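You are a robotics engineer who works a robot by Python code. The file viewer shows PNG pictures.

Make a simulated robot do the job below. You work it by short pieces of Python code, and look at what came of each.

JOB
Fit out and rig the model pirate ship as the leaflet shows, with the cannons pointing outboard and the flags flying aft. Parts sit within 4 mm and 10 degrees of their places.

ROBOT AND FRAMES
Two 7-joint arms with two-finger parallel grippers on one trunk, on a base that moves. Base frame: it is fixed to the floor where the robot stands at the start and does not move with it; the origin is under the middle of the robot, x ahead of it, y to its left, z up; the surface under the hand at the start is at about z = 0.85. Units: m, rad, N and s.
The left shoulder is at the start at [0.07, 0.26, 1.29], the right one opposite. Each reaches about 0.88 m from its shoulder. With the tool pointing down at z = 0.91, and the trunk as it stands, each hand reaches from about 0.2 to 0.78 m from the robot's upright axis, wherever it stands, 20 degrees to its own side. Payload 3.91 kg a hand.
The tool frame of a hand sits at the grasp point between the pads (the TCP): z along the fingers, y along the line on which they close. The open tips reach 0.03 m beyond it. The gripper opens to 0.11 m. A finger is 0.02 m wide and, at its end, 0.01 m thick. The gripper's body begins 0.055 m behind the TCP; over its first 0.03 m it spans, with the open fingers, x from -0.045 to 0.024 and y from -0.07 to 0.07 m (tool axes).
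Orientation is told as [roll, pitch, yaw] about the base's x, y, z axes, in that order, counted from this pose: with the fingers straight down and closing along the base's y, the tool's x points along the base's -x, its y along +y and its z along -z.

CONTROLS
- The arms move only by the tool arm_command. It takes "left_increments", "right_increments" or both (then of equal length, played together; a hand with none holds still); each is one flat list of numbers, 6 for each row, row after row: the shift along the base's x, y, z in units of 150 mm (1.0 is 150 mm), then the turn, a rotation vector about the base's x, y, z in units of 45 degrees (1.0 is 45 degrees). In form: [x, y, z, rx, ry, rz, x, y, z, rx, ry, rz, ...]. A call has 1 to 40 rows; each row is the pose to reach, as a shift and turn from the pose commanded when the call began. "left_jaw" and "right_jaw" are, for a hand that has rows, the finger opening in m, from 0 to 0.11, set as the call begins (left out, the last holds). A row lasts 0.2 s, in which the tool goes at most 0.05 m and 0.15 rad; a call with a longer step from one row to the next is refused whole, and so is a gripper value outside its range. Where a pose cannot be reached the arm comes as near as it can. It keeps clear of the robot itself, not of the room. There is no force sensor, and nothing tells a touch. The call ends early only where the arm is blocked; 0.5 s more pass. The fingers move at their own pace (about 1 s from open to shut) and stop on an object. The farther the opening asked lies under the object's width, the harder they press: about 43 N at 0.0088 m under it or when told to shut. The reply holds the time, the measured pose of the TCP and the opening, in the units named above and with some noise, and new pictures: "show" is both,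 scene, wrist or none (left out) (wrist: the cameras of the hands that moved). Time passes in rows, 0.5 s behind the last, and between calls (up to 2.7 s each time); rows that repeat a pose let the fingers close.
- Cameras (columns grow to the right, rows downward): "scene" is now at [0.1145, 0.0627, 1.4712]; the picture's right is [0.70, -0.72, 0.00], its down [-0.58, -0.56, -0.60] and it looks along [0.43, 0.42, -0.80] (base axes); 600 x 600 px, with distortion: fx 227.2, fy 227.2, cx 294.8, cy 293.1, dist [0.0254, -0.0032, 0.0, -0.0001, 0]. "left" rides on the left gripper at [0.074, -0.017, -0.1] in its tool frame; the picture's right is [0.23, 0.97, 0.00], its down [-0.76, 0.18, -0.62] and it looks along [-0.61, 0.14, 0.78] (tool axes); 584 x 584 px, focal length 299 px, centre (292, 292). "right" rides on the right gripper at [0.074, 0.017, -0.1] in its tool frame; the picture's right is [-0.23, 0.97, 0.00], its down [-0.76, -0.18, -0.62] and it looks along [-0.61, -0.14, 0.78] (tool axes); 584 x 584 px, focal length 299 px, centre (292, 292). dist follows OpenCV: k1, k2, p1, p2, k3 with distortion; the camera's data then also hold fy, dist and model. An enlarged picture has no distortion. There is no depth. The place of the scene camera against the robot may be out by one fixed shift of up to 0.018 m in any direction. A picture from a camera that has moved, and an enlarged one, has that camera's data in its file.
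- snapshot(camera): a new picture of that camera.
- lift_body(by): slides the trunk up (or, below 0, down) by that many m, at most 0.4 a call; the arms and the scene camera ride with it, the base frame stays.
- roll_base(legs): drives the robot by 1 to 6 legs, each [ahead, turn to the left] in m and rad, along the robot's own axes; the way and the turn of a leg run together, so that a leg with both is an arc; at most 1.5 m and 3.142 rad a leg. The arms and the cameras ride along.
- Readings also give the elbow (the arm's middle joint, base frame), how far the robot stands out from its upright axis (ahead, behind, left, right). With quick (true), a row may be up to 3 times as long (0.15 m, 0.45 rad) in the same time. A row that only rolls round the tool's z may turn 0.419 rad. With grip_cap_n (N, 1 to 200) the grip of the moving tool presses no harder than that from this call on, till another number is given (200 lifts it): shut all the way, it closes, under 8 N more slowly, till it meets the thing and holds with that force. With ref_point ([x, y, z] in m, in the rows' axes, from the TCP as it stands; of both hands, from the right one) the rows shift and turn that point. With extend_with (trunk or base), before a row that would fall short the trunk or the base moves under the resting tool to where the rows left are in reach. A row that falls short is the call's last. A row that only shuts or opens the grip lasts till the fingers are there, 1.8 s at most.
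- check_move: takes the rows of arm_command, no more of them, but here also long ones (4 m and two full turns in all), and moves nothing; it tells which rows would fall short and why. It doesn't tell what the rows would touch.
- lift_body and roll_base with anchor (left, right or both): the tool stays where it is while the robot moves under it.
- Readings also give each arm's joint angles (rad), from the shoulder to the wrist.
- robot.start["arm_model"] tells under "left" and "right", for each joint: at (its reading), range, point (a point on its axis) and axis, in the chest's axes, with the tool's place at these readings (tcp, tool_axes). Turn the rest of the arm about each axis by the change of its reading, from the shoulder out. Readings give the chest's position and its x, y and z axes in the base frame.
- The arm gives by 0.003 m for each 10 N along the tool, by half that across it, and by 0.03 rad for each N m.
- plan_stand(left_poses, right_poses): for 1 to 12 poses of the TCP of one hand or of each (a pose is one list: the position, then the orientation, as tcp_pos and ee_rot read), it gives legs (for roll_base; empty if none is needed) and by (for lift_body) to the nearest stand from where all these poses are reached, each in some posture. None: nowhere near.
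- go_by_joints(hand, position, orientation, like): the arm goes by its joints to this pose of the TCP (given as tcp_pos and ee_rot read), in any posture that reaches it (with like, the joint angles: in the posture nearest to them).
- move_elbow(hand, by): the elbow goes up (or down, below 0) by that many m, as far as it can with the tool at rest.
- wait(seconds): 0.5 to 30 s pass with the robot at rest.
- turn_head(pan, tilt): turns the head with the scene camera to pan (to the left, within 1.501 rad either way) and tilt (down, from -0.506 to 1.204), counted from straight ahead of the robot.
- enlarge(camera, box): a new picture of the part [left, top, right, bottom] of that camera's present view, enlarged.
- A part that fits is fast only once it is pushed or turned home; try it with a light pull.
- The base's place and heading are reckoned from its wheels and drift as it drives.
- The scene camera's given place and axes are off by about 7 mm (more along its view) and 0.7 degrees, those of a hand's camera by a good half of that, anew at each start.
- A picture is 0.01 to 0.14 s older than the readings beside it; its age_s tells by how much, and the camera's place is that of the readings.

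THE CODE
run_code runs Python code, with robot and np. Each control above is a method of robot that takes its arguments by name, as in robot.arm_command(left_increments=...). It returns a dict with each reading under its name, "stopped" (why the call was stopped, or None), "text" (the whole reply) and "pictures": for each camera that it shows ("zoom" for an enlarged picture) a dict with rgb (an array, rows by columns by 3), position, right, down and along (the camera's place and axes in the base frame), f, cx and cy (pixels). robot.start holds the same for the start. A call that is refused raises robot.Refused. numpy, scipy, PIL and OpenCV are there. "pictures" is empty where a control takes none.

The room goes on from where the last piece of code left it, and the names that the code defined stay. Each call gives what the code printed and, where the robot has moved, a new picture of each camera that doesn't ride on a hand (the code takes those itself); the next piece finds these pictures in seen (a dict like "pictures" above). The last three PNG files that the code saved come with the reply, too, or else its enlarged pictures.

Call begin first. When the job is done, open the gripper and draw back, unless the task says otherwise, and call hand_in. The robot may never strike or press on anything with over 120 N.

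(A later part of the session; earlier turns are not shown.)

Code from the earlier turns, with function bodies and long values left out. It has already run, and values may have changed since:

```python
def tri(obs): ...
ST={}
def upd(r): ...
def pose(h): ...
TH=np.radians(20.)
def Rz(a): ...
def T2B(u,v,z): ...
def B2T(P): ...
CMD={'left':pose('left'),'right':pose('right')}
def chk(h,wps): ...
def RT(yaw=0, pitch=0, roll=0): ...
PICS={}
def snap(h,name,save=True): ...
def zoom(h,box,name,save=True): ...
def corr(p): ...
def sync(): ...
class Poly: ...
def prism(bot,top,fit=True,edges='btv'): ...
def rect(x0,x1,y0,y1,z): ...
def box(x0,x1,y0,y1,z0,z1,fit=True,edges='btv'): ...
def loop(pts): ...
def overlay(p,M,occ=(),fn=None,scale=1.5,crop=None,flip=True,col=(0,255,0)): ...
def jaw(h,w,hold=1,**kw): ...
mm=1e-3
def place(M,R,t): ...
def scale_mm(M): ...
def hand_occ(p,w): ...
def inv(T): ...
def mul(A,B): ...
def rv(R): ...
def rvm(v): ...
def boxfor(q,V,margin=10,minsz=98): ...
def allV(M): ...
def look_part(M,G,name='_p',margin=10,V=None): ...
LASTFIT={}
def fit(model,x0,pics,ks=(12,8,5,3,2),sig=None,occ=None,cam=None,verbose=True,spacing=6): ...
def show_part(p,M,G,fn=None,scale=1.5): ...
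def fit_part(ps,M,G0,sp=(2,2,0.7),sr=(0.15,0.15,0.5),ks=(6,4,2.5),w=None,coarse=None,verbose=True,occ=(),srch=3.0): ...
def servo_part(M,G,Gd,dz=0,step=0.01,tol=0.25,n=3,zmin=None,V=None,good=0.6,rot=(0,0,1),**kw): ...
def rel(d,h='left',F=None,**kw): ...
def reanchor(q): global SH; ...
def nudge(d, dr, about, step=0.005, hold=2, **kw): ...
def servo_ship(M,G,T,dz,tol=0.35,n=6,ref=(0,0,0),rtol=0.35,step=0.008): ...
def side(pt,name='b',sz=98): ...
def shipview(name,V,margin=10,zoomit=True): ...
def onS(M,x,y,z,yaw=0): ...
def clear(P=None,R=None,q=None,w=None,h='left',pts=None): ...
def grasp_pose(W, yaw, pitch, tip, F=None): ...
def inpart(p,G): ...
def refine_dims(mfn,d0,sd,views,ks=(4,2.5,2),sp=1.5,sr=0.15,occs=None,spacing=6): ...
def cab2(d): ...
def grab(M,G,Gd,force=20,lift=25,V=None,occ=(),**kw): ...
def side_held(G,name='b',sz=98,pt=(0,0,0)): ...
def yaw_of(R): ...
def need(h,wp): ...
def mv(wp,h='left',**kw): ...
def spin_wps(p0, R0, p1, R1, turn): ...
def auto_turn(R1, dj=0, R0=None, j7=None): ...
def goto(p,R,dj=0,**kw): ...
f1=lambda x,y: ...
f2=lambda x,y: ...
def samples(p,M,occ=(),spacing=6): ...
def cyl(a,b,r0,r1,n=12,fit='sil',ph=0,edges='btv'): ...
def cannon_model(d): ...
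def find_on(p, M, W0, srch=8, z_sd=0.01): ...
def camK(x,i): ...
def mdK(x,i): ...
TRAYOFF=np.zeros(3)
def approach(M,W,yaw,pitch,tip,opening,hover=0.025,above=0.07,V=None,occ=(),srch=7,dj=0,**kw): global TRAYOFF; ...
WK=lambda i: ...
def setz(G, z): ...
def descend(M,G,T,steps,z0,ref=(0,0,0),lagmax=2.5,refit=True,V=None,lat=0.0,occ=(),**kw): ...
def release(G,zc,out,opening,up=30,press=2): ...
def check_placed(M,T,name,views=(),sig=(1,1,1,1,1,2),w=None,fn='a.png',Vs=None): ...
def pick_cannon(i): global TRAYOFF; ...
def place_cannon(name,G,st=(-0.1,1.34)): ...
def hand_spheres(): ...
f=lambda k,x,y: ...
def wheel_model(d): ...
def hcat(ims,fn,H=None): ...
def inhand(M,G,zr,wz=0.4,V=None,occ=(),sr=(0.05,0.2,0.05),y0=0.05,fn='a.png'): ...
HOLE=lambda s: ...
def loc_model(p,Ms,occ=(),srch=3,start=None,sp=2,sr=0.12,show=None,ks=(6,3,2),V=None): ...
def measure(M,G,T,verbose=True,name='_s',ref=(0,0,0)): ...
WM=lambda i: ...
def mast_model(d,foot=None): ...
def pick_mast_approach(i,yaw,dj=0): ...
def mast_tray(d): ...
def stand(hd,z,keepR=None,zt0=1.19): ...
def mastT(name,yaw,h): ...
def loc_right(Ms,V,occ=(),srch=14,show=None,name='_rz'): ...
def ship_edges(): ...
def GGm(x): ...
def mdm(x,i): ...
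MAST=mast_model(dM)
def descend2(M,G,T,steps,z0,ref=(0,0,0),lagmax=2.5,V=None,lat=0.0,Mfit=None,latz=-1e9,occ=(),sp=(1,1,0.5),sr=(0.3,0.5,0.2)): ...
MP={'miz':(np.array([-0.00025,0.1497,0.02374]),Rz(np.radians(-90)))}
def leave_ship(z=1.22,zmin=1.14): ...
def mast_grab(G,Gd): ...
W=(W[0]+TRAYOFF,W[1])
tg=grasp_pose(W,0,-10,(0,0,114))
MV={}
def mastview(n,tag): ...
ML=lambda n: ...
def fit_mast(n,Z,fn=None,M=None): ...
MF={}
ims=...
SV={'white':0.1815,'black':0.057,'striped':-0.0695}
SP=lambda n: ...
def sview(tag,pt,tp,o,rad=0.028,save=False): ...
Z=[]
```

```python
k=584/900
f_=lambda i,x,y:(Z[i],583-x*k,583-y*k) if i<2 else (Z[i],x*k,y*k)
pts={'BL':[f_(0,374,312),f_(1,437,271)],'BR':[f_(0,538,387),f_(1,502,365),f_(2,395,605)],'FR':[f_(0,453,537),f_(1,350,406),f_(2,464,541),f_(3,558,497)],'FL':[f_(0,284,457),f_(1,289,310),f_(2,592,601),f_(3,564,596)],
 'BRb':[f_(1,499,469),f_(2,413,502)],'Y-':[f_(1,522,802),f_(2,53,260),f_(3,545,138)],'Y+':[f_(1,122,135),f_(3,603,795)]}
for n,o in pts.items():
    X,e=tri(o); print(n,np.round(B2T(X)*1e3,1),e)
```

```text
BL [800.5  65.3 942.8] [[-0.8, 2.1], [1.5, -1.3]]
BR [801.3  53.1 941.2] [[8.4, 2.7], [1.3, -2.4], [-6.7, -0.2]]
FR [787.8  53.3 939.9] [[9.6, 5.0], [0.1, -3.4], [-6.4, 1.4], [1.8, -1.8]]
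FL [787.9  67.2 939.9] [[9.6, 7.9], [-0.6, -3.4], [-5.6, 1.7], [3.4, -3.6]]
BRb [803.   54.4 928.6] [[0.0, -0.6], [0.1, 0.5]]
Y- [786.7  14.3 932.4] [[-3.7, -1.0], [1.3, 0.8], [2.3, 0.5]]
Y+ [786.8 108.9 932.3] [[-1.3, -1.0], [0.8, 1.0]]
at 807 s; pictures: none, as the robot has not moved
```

```python
def sail_model(d,post=False):
    w,h,hole,yx,yz,yl,yr=d[:7]
    M=[box(-w/2,w/2,-w/2,w/2,-h,0), cyl((yx,-yl,yz),(yx,yl,yz),yr,yr,8,fit='out',ph=0)]
    M.append(loop(rect(-hole/2,hole/2,-hole/2,hole/2,0.01)))
    if post: M.append(box(-3.3,3.3,-3.3,3.3,0.02,4,False))
    # cloth as an occluder
    M.append(prism([(-8,-41,yz-2.5),(-10,-41,yz-2.5),(-19,-41,-30),(-17,-41,-52),(-12,-41,-52)],[(-8,41,yz-2.5),(-10,41,yz-2.5),(-19,41,-30),(-17,41,-52),(-12,41,-52)],False))
    return scale_mm(M)
WS0=(T2B(0.7946,0.0602,0.9402),Rz(TH))
VS=[inpart(z,WS0) for z in Z]
occs=[hand_occ(z,0.0294) for z in VS]
dS0=[13.5,13,7.2,-8.3,-8,47.4,2.4]
hcat([overlay(z,sail_model(dS0,True),o,scale=1) for z,o in zip(VS,occs)][:2],'b.png',900)
dS,VS2=refine_dims(lambda d:sail_model(d,True),dS0,[0.5,2,0.3,1,1,1,0.3],VS,ks=(14,10,6,4,2.5,2),occs=occs)
ims=[overlay(z,sail_model(dS,True),hand_occ(z,0.0294),scale=1) for z in VS2]
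hcat(ims[:2],'a.png',900); hcat(ims[2:],'b.png',900)
```

```text
dims [14.11 11.15  7.   -8.26 -7.66 47.35  2.35] sd [0.05 0.07 0.06 0.05 0.07 0.18 0.01] med 0.22 good 0.83
[[ 0.41  0.63  0.45  0.21  0.24 -0.11]
 [ 0.95  2.08 -2.39  0.11  0.22 -0.13]
 [-1.62 -1.25  1.16  0.09  0.03 -0.08]
 [-1.04 -0.79  0.36 -0.04  0.03 -0.18]]
at 807 s; pictures: a.png, b.png
```

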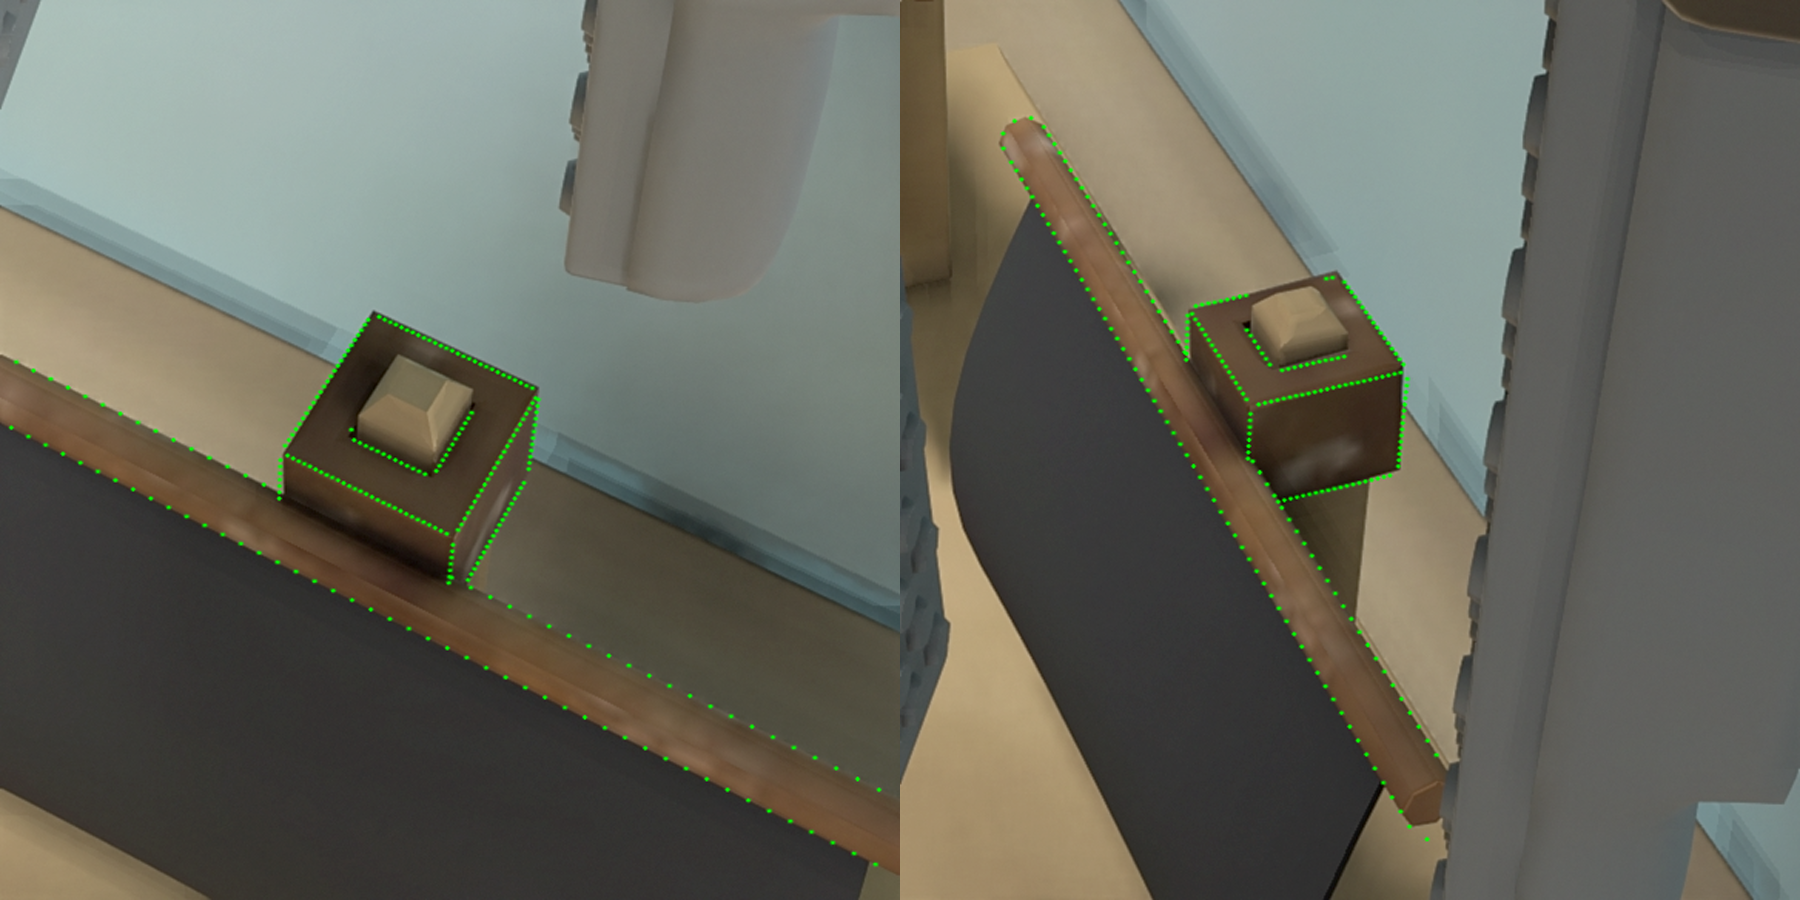

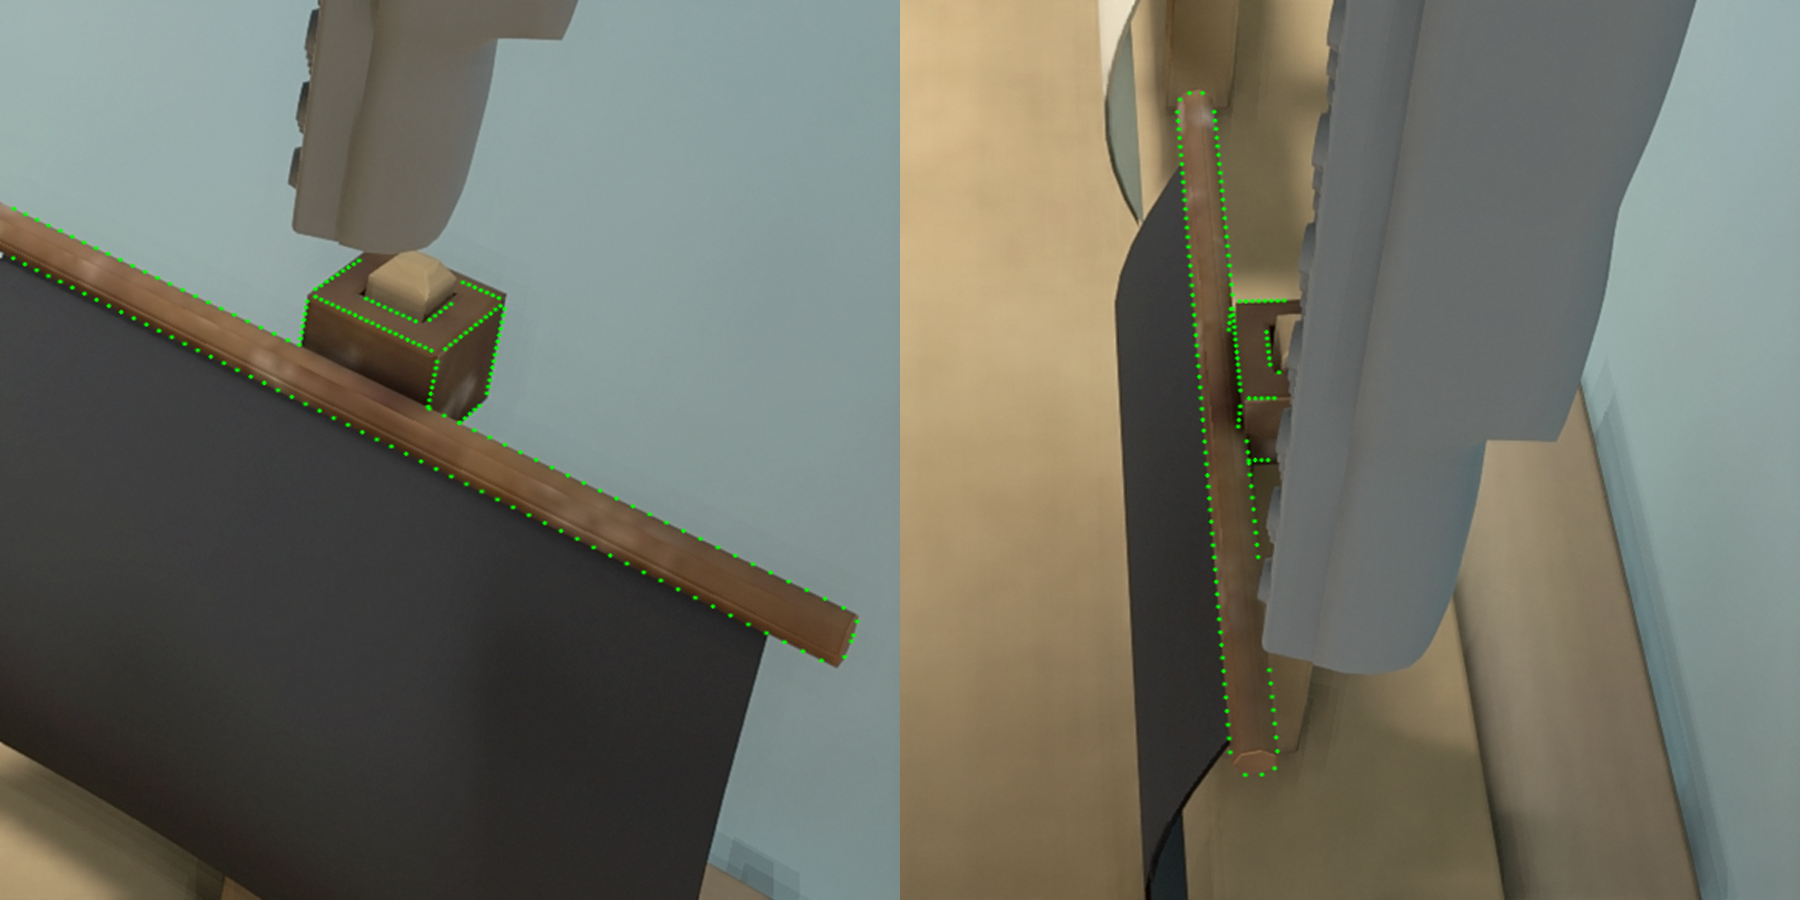

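```python
mdl=lambda d:place(sail_model(d,True),rvm([d[7],d[8],d[9]]),np.zeros(3))
dS,VS2=refine_dims(mdl,list(dS[:7])+[0,-2,0],[0.5,2,0.3,1,1,1,0.3,1,3,2],VS,ks=(14,10,6,4,2.5,2),occs=occs)
ims=[overlay(z,mdl(dS),hand_occ(z,0.0294),scale=1) for z in VS2]
hcat(ims[:2],'a.png',900)
```

```text
dims [13.78 11.84  6.91 -8.92 -6.68 47.45  2.35 -0.13 -4.12  0.12] sd [0.05 0.07 0.06 0.05 0.06 0.18 0.01 0.12 0.19 0.09] med 0.21 good 0.91
[[ 0.37  1.55 -1.9  -0.02 -0.15 -0.01]
 [ 1.06  0.97 -1.76  0.03  0.14  0.06]
 [-1.93 -1.56  2.06 -0.04  0.08  0.04]
 [-0.6  -1.32  0.37  0.02  0.09 -0.05]]
at 807 s; pictures: a.png
```

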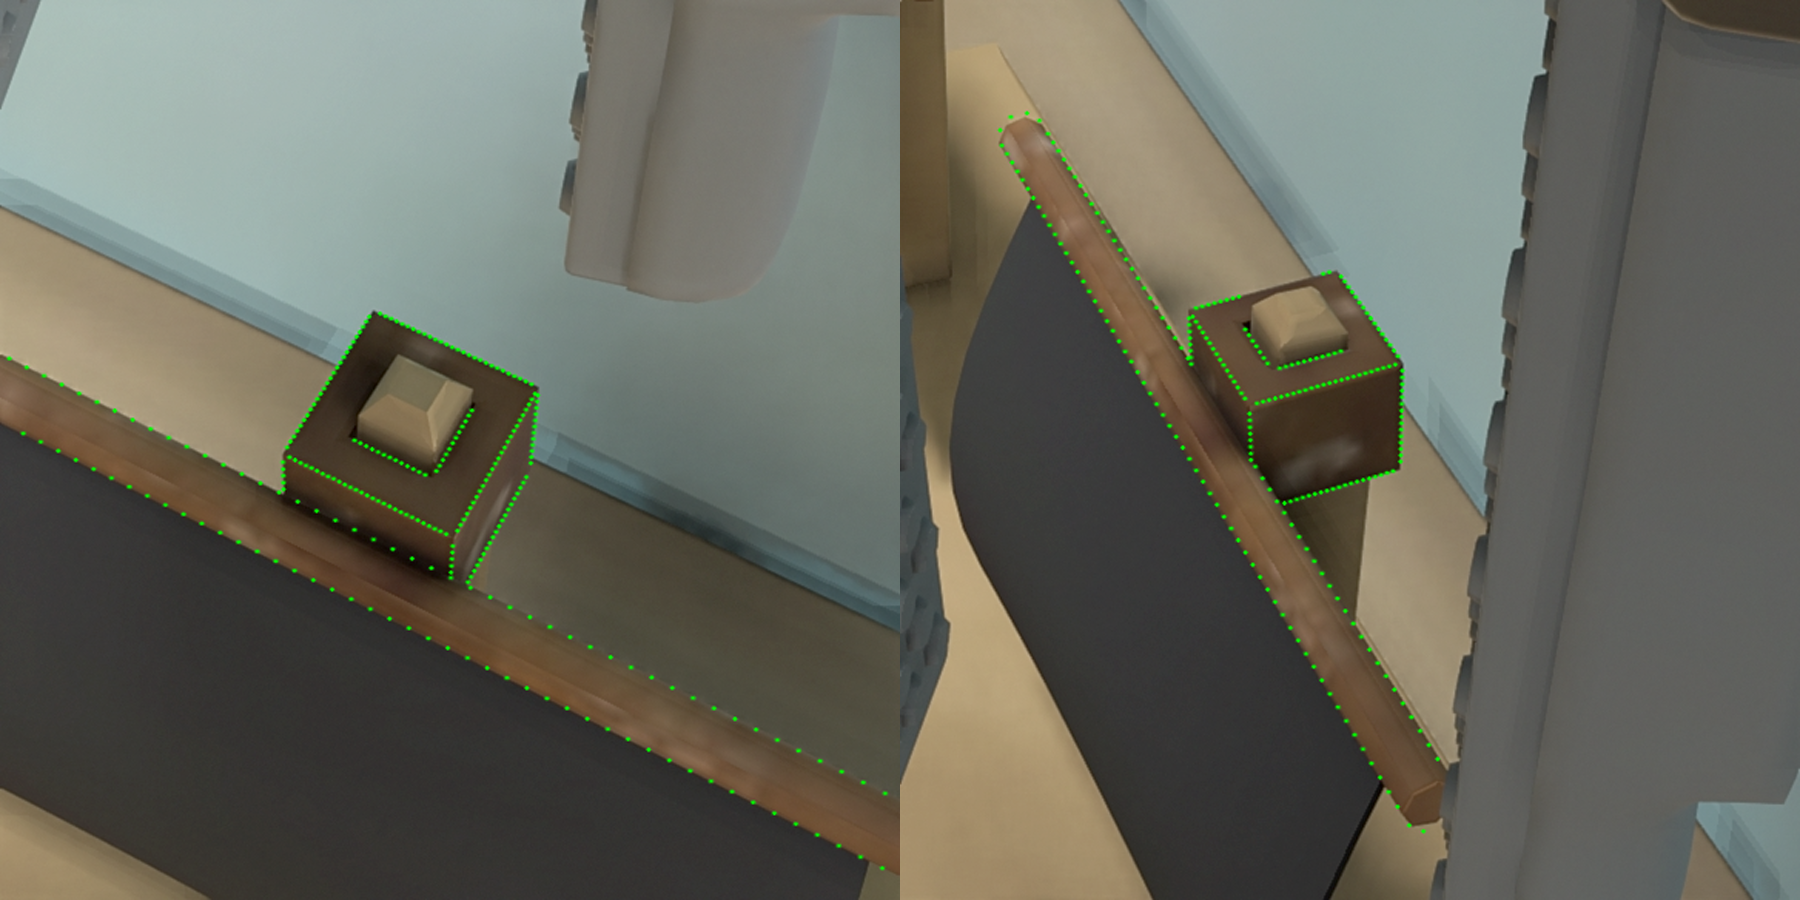

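```python
SAIL=sail_model(dS); SAILP=sail_model(dS,True)
goto(T2B(0.76,0.057,1.04),RT(20,-10),hold=2); print(ST['left_elbow'] if 'left_elbow' in ST else [k for k in ST if 'lbow' in k])
r=upd(robot.move_elbow(hand='left',by=-0.04)); print(r['text'][:600]); print(ST['left_joint angles'],clear())
```

```text
left at T [0.7598 0.0553 1.0403] err mm [-0.2 -1.7  0.3] rot err [0.02 0.1  0.12] w 0.0294
   q [-0.23, 2.288, -0.663, 1.84, -0.552, 0.297, -2.934] leaflet 0.181 hand, wall 0.058 hand
[0.4833, 0.3219, 1.4657]
time_s: 810.3
left_tcp_pos: [0.696, 0.3102, 1.0409]
left_ee_rot: [-0.001, -0.174, 0.701]
left_gripper_width: 0.0294
left_joint angles: [-0.103, 2.176, -0.572, 1.822, -0.792, 0.257, -3.009]
left_elbow: [0.4754, 0.3568, 1.4384]
right_tcp_pos: [0.4374, -0.1454, 1.0897]
right_ee_rot: [-3.136, 1.52, 1.048]
right_gripper_width: 0.1102
right_joint angles: [1.241, 0.216, -1.656, 1.747, 0.066, 0.244, -1.913]
right_elbow: [0.1105, -0.5158, 1.1158]
trunk travel left (down, up): [-0.75, 0.19]
robot x, y, heading: [0.0062, 0.0015, -0.723]
stands out: [0.515, 0.284, 0.73, 0.366]
chest position: [0.0013, -0.
[-0.103, 2.176, -0.572, 1.822, -0.792, 0.257, -3.009] leaflet 0.182 hand, wall 0.057 hand
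at 810 s; pictures: scene
```

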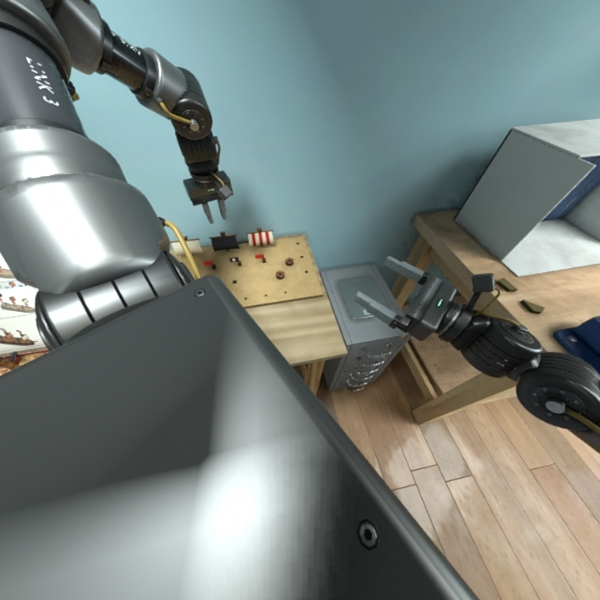

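```python
sync()
mv([(T2B(0.64,0.03,1.13),RT(30,-10))])
mv(spin_wps(*CMD['left'],T2B(0.64,0.05,1.13),RT(-20,-10),310))
WS=lambda n:(T2B(0.7946,SV[n]+0.003,0.9402),Rz(TH))
TIPS=(5.8,0,-9.0)
W=WS('black'); tg=grasp_pose(W,0,-10,TIPS); print(B2T(tg[0]))
print(chk('left',spin_wps(*CMD['left'],tg[0]+T2B(-0.02,0,0.07),tg[1],20)+[(tg[0]+[0,0,0.03],tg[1]),tg]))
```

```text
left at T [0.6382 0.0334 1.1304] err mm [-1.8  3.4  0.4] rot err [ 0.11  0.03 -0.02] w 0.0294
   q [0.164, 2.344, -0.417, 2.243, -1.037, 0.33, -2.557] leaflet 0.212 hand, wall 0.180 hand
Traceback (most recent call last):
  File "code136", line 4, in <module>
    mv(spin_wps(*CMD['left'],T2B(0.64,0.05,1.13),RT(-20,-10),310))
    ~~^^^^^^^^^^^^^^^^^^^^^^^^^^^^^^^^^^^^^^^^^^^^^^^^^^^^^^^^^^^^
  File "code66", line 9, in mv
    need(h,wp); r=path(h,wp,**kw)
    ~~~~^^^^^^
  File "code66", line 7, in need
    if 'every row' not in t: raise RuntimeError(t)
                             ^^^^^^^^^^^^^^^^^^^^^
RuntimeError: left hand would fall short: row 24, 25, 26, 27, 28, 29, 30, 31, 32, 33, 34, 35, 36, 37, 38, 39, 40 (row 24: joint 7 at its end (1 is at the shoulder); short by 0.0 m and 2.618 rad; another posture of the arm reaches the last pose; with extend_with the robot looks for a place from which the rows are in reach)
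at 812 s; pictures: scene
```

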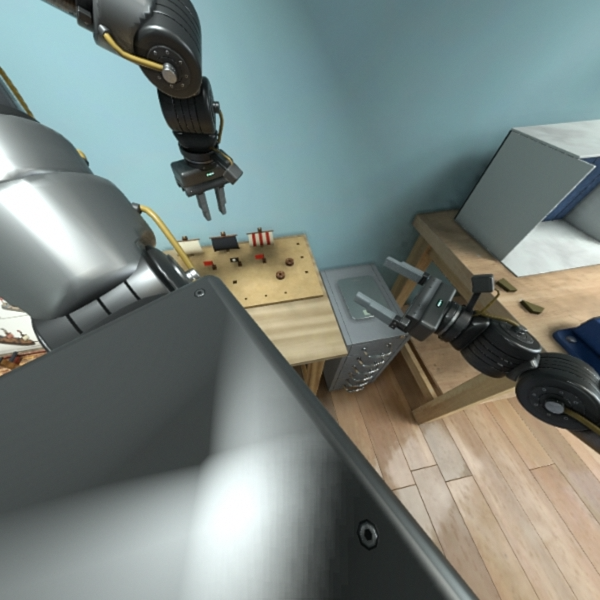

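```python
def spin_to(p,R,ang,**kw):
    # turn by ang degrees about the vertical in pieces under 180 degrees
    n=int(np.ceil(abs(ang)/165)); P0,R0=CMD['left']; p=np.array(p,float)
    for i in range(1,n):
        Rm=Rz(np.radians(ang/n))@CMD['left'][1]; mv(spin_wps(*CMD['left'],P0+(p-P0)*i/n,Rm,ang/n),verbose=False)
    return mv(spin_wps(*CMD['left'],p,R,ang/n),**kw)
spin_to(T2B(0.64,0.05,1.13),RT(-20,-10),310)
WS=lambda n:(T2B(0.7946,SV[n]+0.003,0.9402),Rz(TH))
TIPS=(5.8,0,-9.0)
W=WS('black'); tg=grasp_pose(W,0,-10,TIPS); print(B2T(tg[0]))
print(chk('left',spin_wps(*CMD['left'],tg[0]+T2B(-0.02,0,0.07),tg[1],20)+[(tg[0]+[0,0,0.03],tg[1]),tg]))
```

```text
left at T [0.6403 0.053  1.1298] err mm [ 0.3  3.  -0.2] rot err [0.23 0.13 0.26] w 0.0294
   q [0.524, 2.201, -0.539, 2.258, -1.199, 0.295, 2.756] leaflet 0.178 hand, wall 0.177 hand
[0.7953 0.06   0.9603]
every row is in reach
at 823 s; pictures: scene
```

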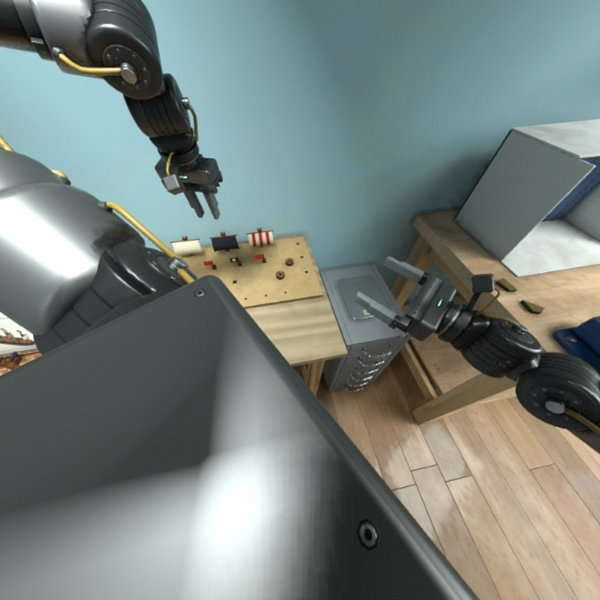

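```python
TIPS=(6.2,0,-9.0)
VSL=np.array([[-0.010,-0.03,-0.007],[-0.010,0.03,-0.007],[0.007,0,0.005]])
def sail_hover(n,ang=None):
    global TRAYOFF
    W=WS(n); tg=grasp_pose(W,0,-10,TIPS); Wt=(W[0],W[1]@rvm([0,-4.1,0])); Gd=mul(inv(tg),Wt)
    tp=tg[0]+T2B(-0.02,0,0.07)
    mv(spin_wps(*CMD['left'],tp,tg[1],ang if ang is not None else auto_turn(tg[1])),jaw=0.03)
    mv([(tg[0]+[0,0,0.05],tg[1]),(tg[0]+[0,0,0.025],tg[1])],hold=2)
    G0=mul(inv(pose('left')),Wt)
    p=look_part(SAILP,G0,margin=8); G=fit_part(p,SAILP,G0,srch=6,sp=(5,5,0.7),sr=(0.3,0.7,1.0),ks=(8,5,3,2)); show_part(p,SAILP,G,'a.png')
    Wm=mul(pose('left'),G); print('offset',np.round(B2T(Wm[0]-W[0])*1e3,1),'rot',np.round(rv(W[1].T@Wm[1]),2),LASTFIT['score'],LASTFIT['good'])
    return G,Gd,tg
G,Gd,tg=sail_hover('black',20)
```

```text
left at T [0.775  0.0646 1.0305] err mm [-0.6  4.6  0.2] rot err [ 0.28  0.09 -0.07] w 0.0294
   q [0.258, 1.911, -0.557, 1.716, -1.173, 0.126, 2.716] leaflet 0.178 hand, wall 0.041 hand
left at T [0.7949 0.0643 0.985 ] err mm [-0.7  4.3 -0.3] rot err [ 0.17 -0.03 -0.09] w 0.0294
   q [0.192, 1.815, -0.548, 1.611, -1.131, 0.07, 2.649] leaflet 0.146 elbow, wall 0.022 hand
fit [ 0.08  0.46  0.01 -0.27 -2.47 -0.06] sd [0.13 0.05 0.24 0.21 0.32 0.11] n 188 med px 0.43 good 0.8
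offset [0.1 0.5 0. ] rot [-0.27 -6.57 -0.07] 0.7658448219299316 0.7978723404255319
at 826 s; pictures: scene, a.png
```

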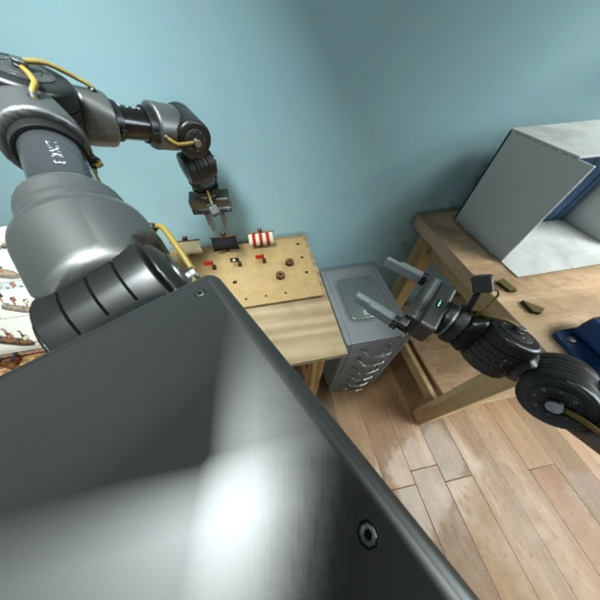

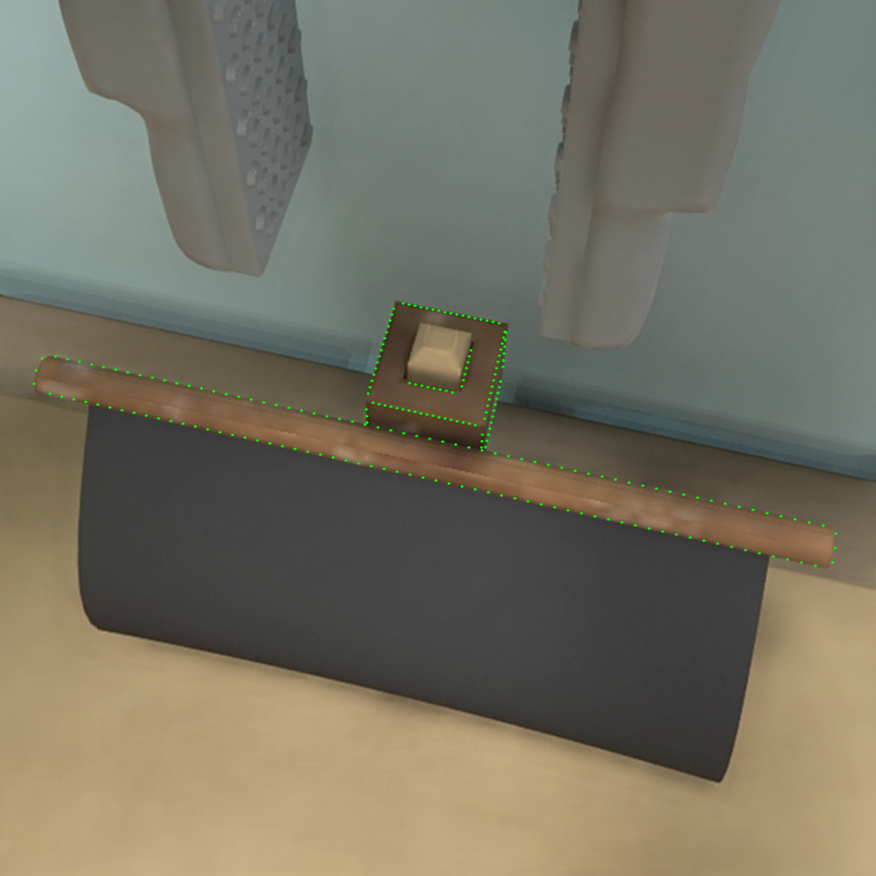

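```python
pz=corr(zoom('left',boxfor(corr(snap('left','_s',save=False)),allV(place(SAILP[:3],WS0[1],WS0[0])),6),'sb4',save=False)); Z.append(pz)
pz=corr(zoom('left',boxfor(corr(snap('left','_s',save=False)),allV(place(SAILP[:1],WS0[1],WS0[0])),6),'sb5',save=False)); Z.append(pz)
VS=[inpart(z,WS0) for z in Z]; occs=[hand_occ(z,0.0294) for z in VS]
dS2,VS2=refine_dims(mdl,list(dS[:7])+[0,-5,0],[0.5,2,0.3,1,1,1,0.3,1,3,2],VS,ks=(14,10,6,4,2.5,2),occs=occs,spacing=4)
ims=[overlay(z,mdl(dS2),hand_occ(z,0.0294),scale=1.5) for z in VS2]
hcat([ims[1],ims[5]],'a.png',900)
```

```text
dims [13.95 11.8   6.52 -8.97 -6.65 47.09  2.35  0.18 -5.63  0.24] sd [0.04 0.06 0.04 0.04 0.05 0.15 0.01 0.09 0.13 0.07] med 0.28 good 0.87
[[ 0.21  0.36 -0.32  0.18  0.02  0.12]
 [-0.23 -0.   -0.66 -0.05 -0.1   0.01]
 [-0.56 -0.58  0.76  0.03  0.07 -0.15]
 [-0.29 -1.05 -0.16  0.02  0.06  0.04]
 [ 0.28 -0.31 -0.01 -0.07  0.15  0.08]
 [ 0.66  0.02 -0.86 -0.1   0.09 -0.02]]
at 826 s; pictures: a.png
```

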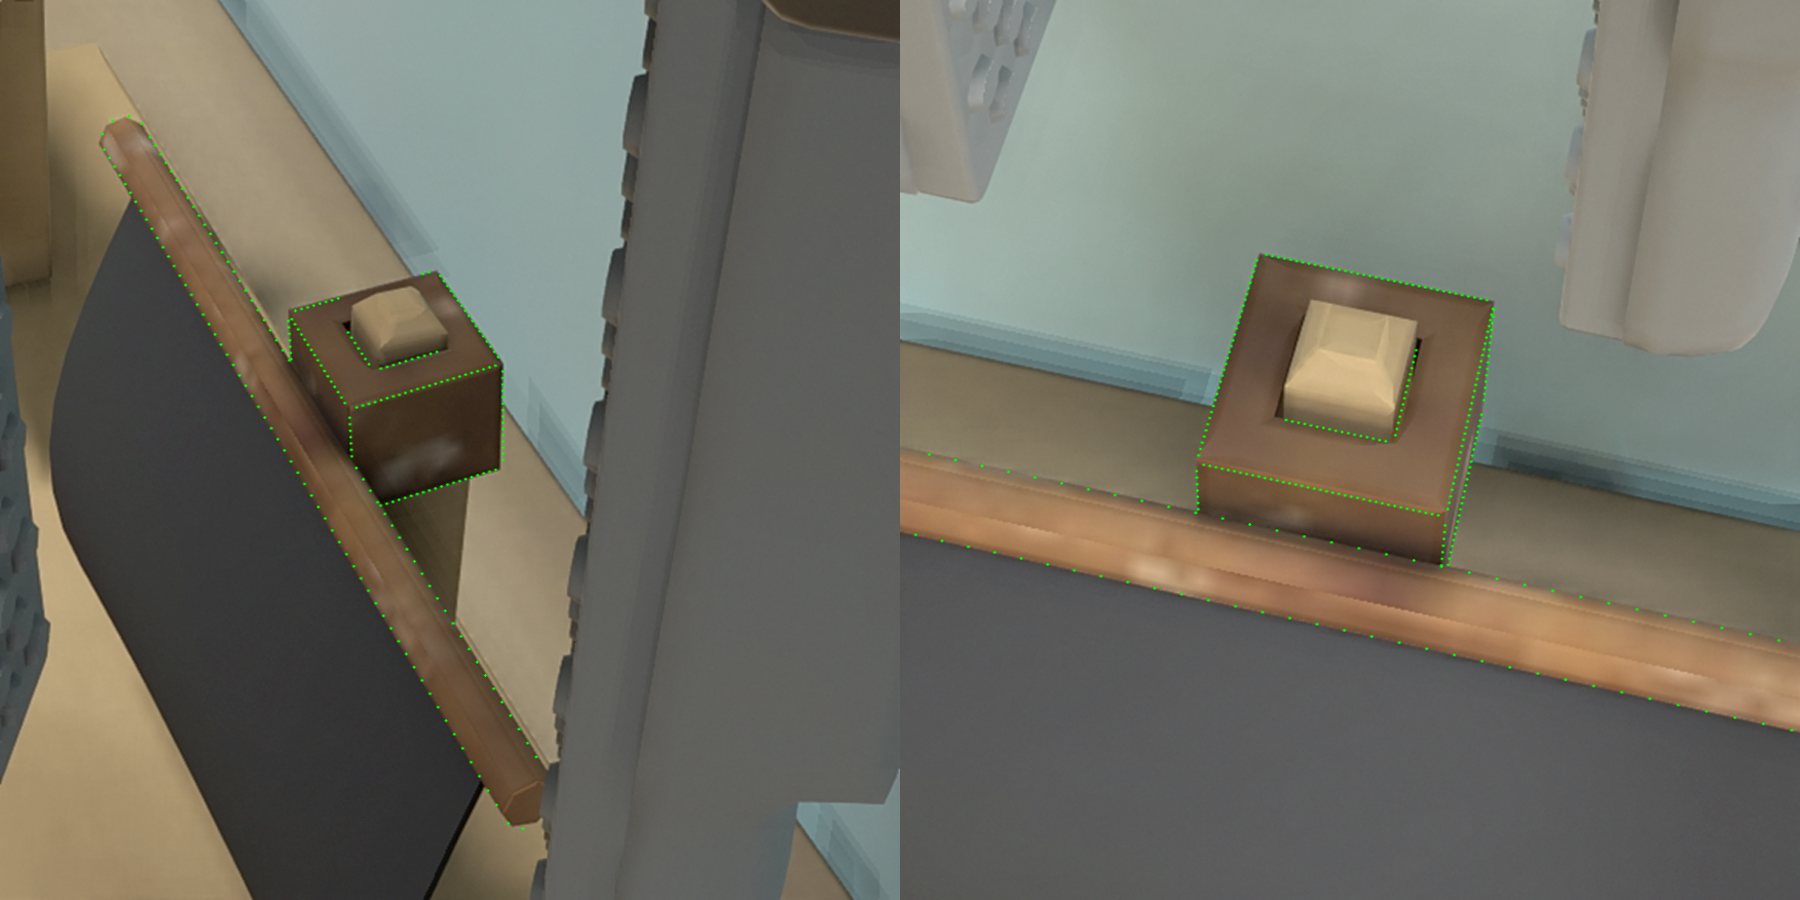

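```python
dS=dS2.copy(); dS[2]=7.2
def sail_model2(d,xs=None,hole=False,post=False):
    w,h,ho,yx,yz,yl,yr=d[:7]
    M=[box(-w/2,w/2,-w/2,w/2,-h,0), cyl((yx,-yl,yz),(yx,yl,yz),yr,yr,8,fit='out',ph=0)]
    if hole: M.append(loop(rect(-ho/2,ho/2,-ho/2,ho/2,0.01)))
    if xs is not None: M.append(Poly([(xs,-30,-42),(xs,30,-42)],[],[(0,1)]))
    M.append(prism([(-8,-41,yz-2.5),(-10,-41,yz-2.5),(-15,-41,-25),(-14,-41,-38),(-10,-41,-38)],[(-8,41,yz-2.5),(-10,41,yz-2.5),(-15,41,-25),(-14,41,-38),(-10,41,-38)],False))
    return scale_mm(M)
Rt_=rvm(dS[7:10]); z4=VS2[4]
best=None
x=fit(lambda x,i:place(sail_model2(dS,x[0])[2:3],Rt_,np.zeros(3)),[-20],[z4],ks=(40,20,8,3))
XS=x[0]; overlay(z4,place(sail_model2(dS,XS),Rt_,np.zeros(3)),fn='a.png');
```

```text
fit [-24.51] sd [0.02] n 51 med px 0.61 good 0.78
at 826 s; pictures: a.png
```

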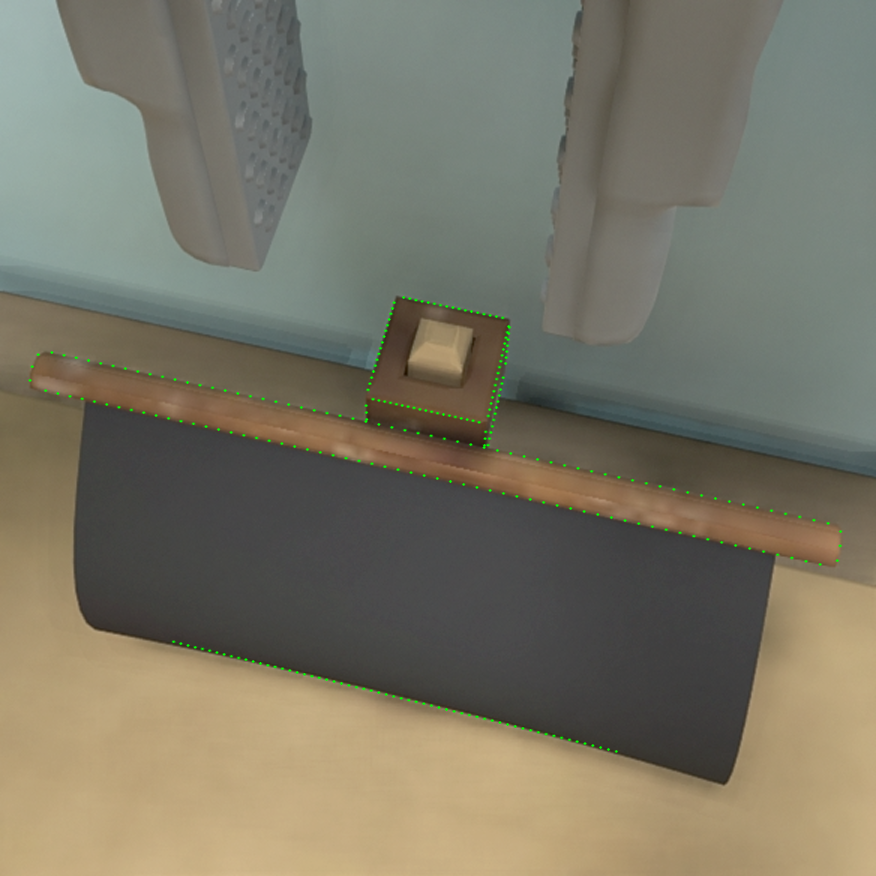

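```python
SAIL=sail_model2(dS,XS)
VSL=allV(SAIL[:3])
TILT=-5.6
W=WS('black'); tg=grasp_pose(W,0,-10,TIPS); Wt=(W[0],W[1]@rvm([0,TILT,0])); Gd=mul(inv(tg),Wt)
G0=mul(inv(pose('left')),Wt)
kwS=dict(sp=(2,2,0.7),sr=(0.3,0.5,0.5),ks=(6,4,2.5))
p=look_part(SAIL,G0,V=VSL,margin=6); G=fit_part(p,SAIL,G0,**kwS)
G,p=servo_part(SAIL,G,Gd,dz=0.012,n=1,zmin=tg[0][2]+0.008,V=VSL,rot=(0,0,1),**kwS)
G,p=servo_part(SAIL,G,Gd,n=3,zmin=tg[0][2]-0.002,tol=0.45,V=VSL,rot=(0,0,0),step=0.005,**kwS); show_part(p,SAIL,G,'a.png'); print(clear())
```

```text
fit [-0.02  0.32  0.29  0.29 -0.3   0.22] sd [0.07 0.03 0.14 0.17 0.07 0.08] n 236 med px 0.34 good 0.79
fit [-0.48  0.67  0.2  -0.04  0.46 -0.12] sd [0.08 0.03 0.13 0.15 0.07 0.09] n 235 med px 0.39 good 0.84
  part err [-0.48  0.67  0.2 ] [-0.04  0.46 -0.12] tcp z 0.972 cmd 0.9727
fit [-0.32  0.58  0.74 -0.12  1.21 -0.13] sd [0.08 0.03 0.13 0.14 0.08 0.09] n 230 med px 0.4 good 0.82
  part err [-0.32  0.58  0.74] [-0.12  1.21 -0.13] tcp z 0.9609 cmd 0.961
fit [ 0.41  0.42 -0.07 -0.07  1.27 -0.09] sd [0.09 0.03 0.14 0.15 0.09 0.1 ] n 228 med px 0.41 good 0.8
  part err [ 0.41  0.42 -0.07] [-0.07  1.27 -0.09] tcp z 0.9614 cmd 0.9617
leaflet 0.127 elbow, wall 0.021 hand
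at 829 s; pictures: scene, a.png
```

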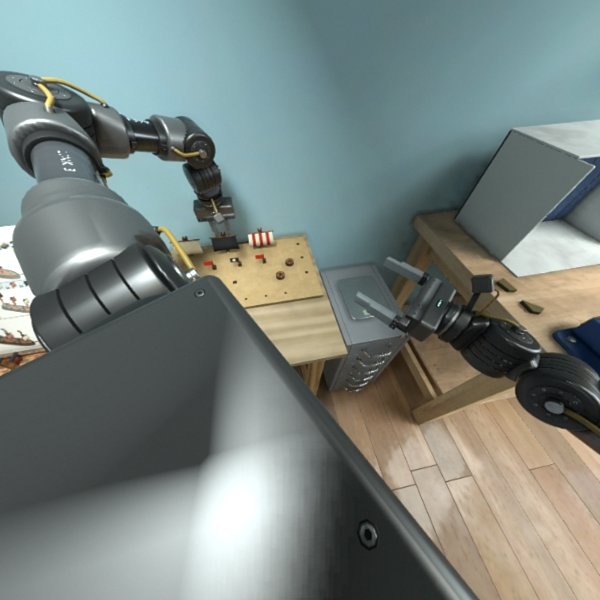

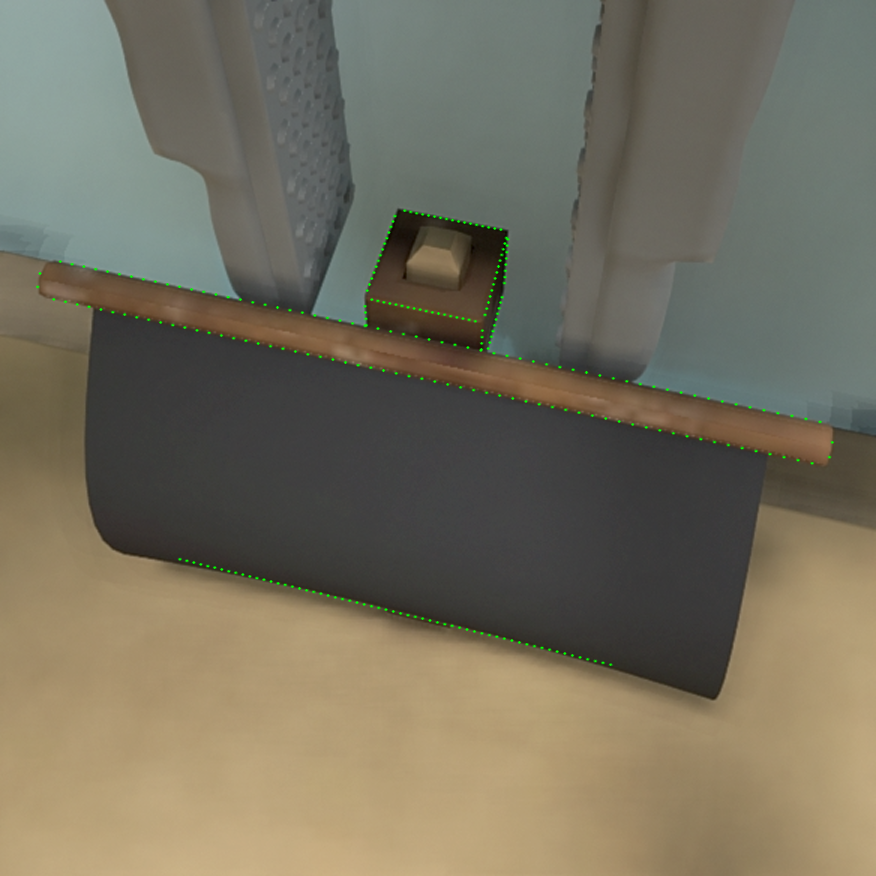

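```python
SAILn=sail_model2(dS)
Gf=fit_part(p,SAILn,Gd,sp=(2,2,0.7),sr=(0.2,0.02,0.3),ks=(6,4,2.5))
va=inpart(p,Gf); vb=inpart(z4,(np.zeros(3),Rt_))
ln=lambda x:scale_mm([Poly([(x[0],-30,x[1]),(x[0],30,x[1])],[],[(0,1)])])
x=fit(lambda x,i:ln(x),[XS,-42],[va,vb],ks=(12,6,3))
def mk_sail(hole=False):
    M=sail_model2(dS,None,hole); return M[:-1]+ln(CL)+M[-1:]
CL=x; SAIL=mk_sail(); SAILH=mk_sail(True); VSL=allV(SAIL[:3])
G=fit_part(p,SAIL,Gf,**kwS)
jaw('left',0.0,hold=7,grip_cap_n=25)
p=look_part(SAIL,G,V=VSL,margin=6); G1=fit_part(p,SAIL,G,sp=(2,2,0.3),sr=(1,2,1),ks=(6,4,2.5)); print('closed',np.round(G1[0]*1e3,2),np.round(rv(Gd[1].T@G1[1]),2)); show_part(p,SAIL,G1,'a.png');
```

```text
fit [ 0.45  0.43 -0.16  0.01 -0.   -0.03] sd [0.08 0.03 0.12 0.12 0.02 0.08] n 181 med px 0.21 good 0.88
fit [-20.36 -55.47] sd [0.22 0.66] n 92 med px 0.6 good 0.68
fit [-0.02 -0.    0.03 -0.02 -0.07 -0.01] sd [0.08 0.03 0.12 0.14 0.06 0.09] n 226 med px 0.25 good 0.83
left at T [0.7958 0.0599 0.9618] err mm [0.3 2.8 0.1] rot err [ 0.26 -0.03  0.11] w 0.0132
fit [ 0.26 -0.38 -0.47  0.28  0.71  0.02] sd [0.08 0.06 0.12 0.21 0.06 0.13] n 198 med px 0.34 good 0.83
closed [ 3.9   0.05 20.21] [ 0.28  0.64 -0.02]
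at 831 s; pictures: scene, a.png
```

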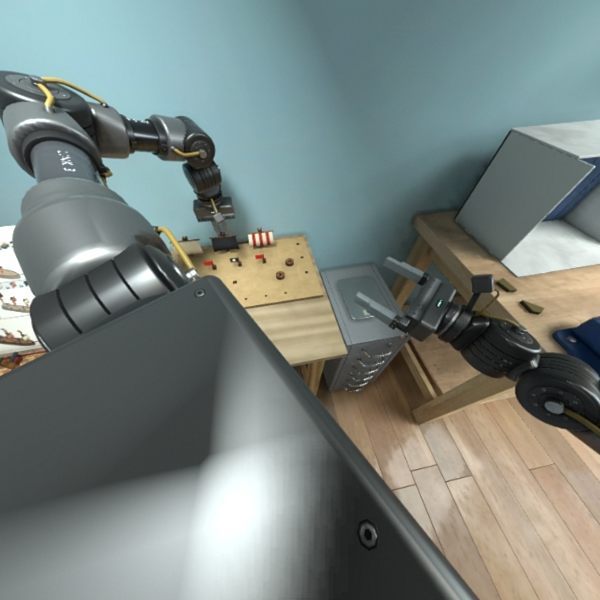

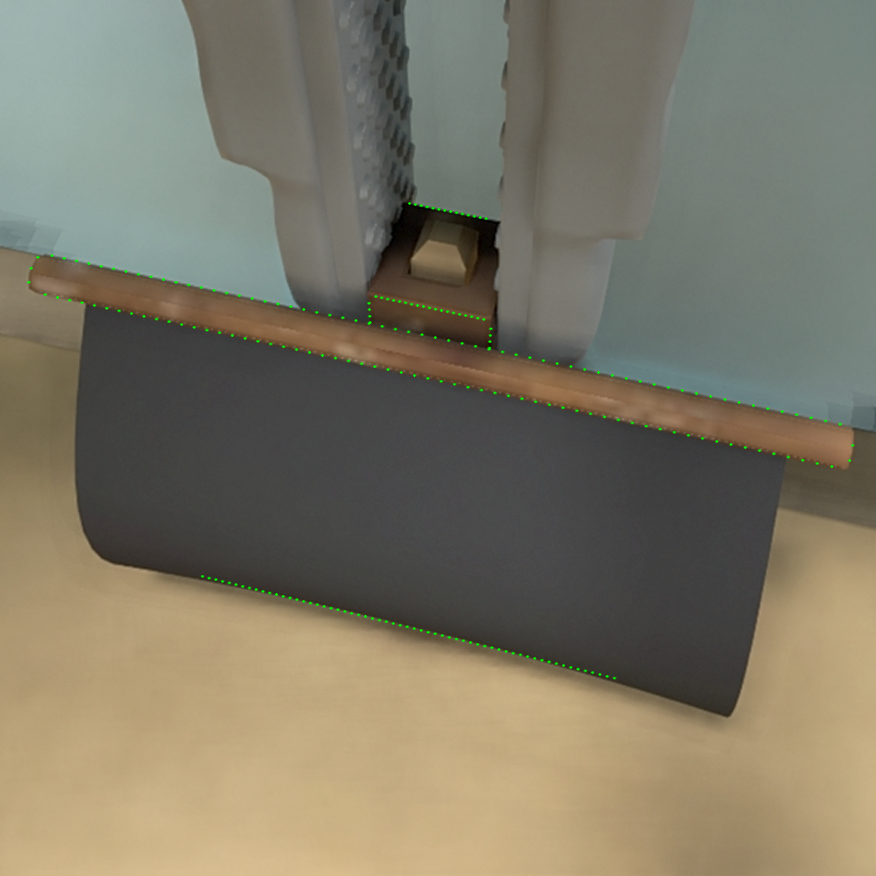

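```python
def sail_lift(G1,Gd):
    for dz,st in((7,0.002),(18,0.004)):
        rel((0,0,dz),step=st,hold=2)
        p=look_part(SAIL,G1,V=VSL,margin=6); G1=fit_part(p,SAIL,G1,sp=(1,1,0.3),sr=(1,2,1),ks=(6,4,2.5)); print('lifted',np.round(G1[0]*1e3,2),np.round(rv(Gd[1].T@G1[1]),2))
    a_=show_part(p,SAIL,G1)
    p=look_part(SAIL[:1],G1,margin=6); b_=show_part(p,SAILH,G1); hcat([a_,b_],'a.png',900)
    return G1
GS=sail_lift(G1,Gd)
```

```text
left at T [0.7946 0.0591 0.9676] err mm [-0.8  1.9 -1.1] rot err [ 0.26 -0.03  0.11] w 0.0132
fit [ 0.06  0.03 -0.08 -0.01  0.03 -0.  ] sd [0.09 0.06 0.13 0.22 0.06 0.14] n 199 med px 0.35 good 0.85
lifted [ 3.84  0.08 20.3 ] [ 0.26  0.67 -0.03]
left at T [0.7958 0.06   0.9858] err mm [ 0.4  2.9 -0.9] rot err [ 0.26 -0.03  0.11] w 0.0132
fit [ 0.02  0.   -0.04 -0.03  0.01 -0.04] sd [0.08 0.06 0.13 0.21 0.06 0.13] n 199 med px 0.34 good 0.86
lifted [ 3.83  0.08 20.34] [ 0.23  0.68 -0.07]
at 834 s; pictures: scene, a.png
```

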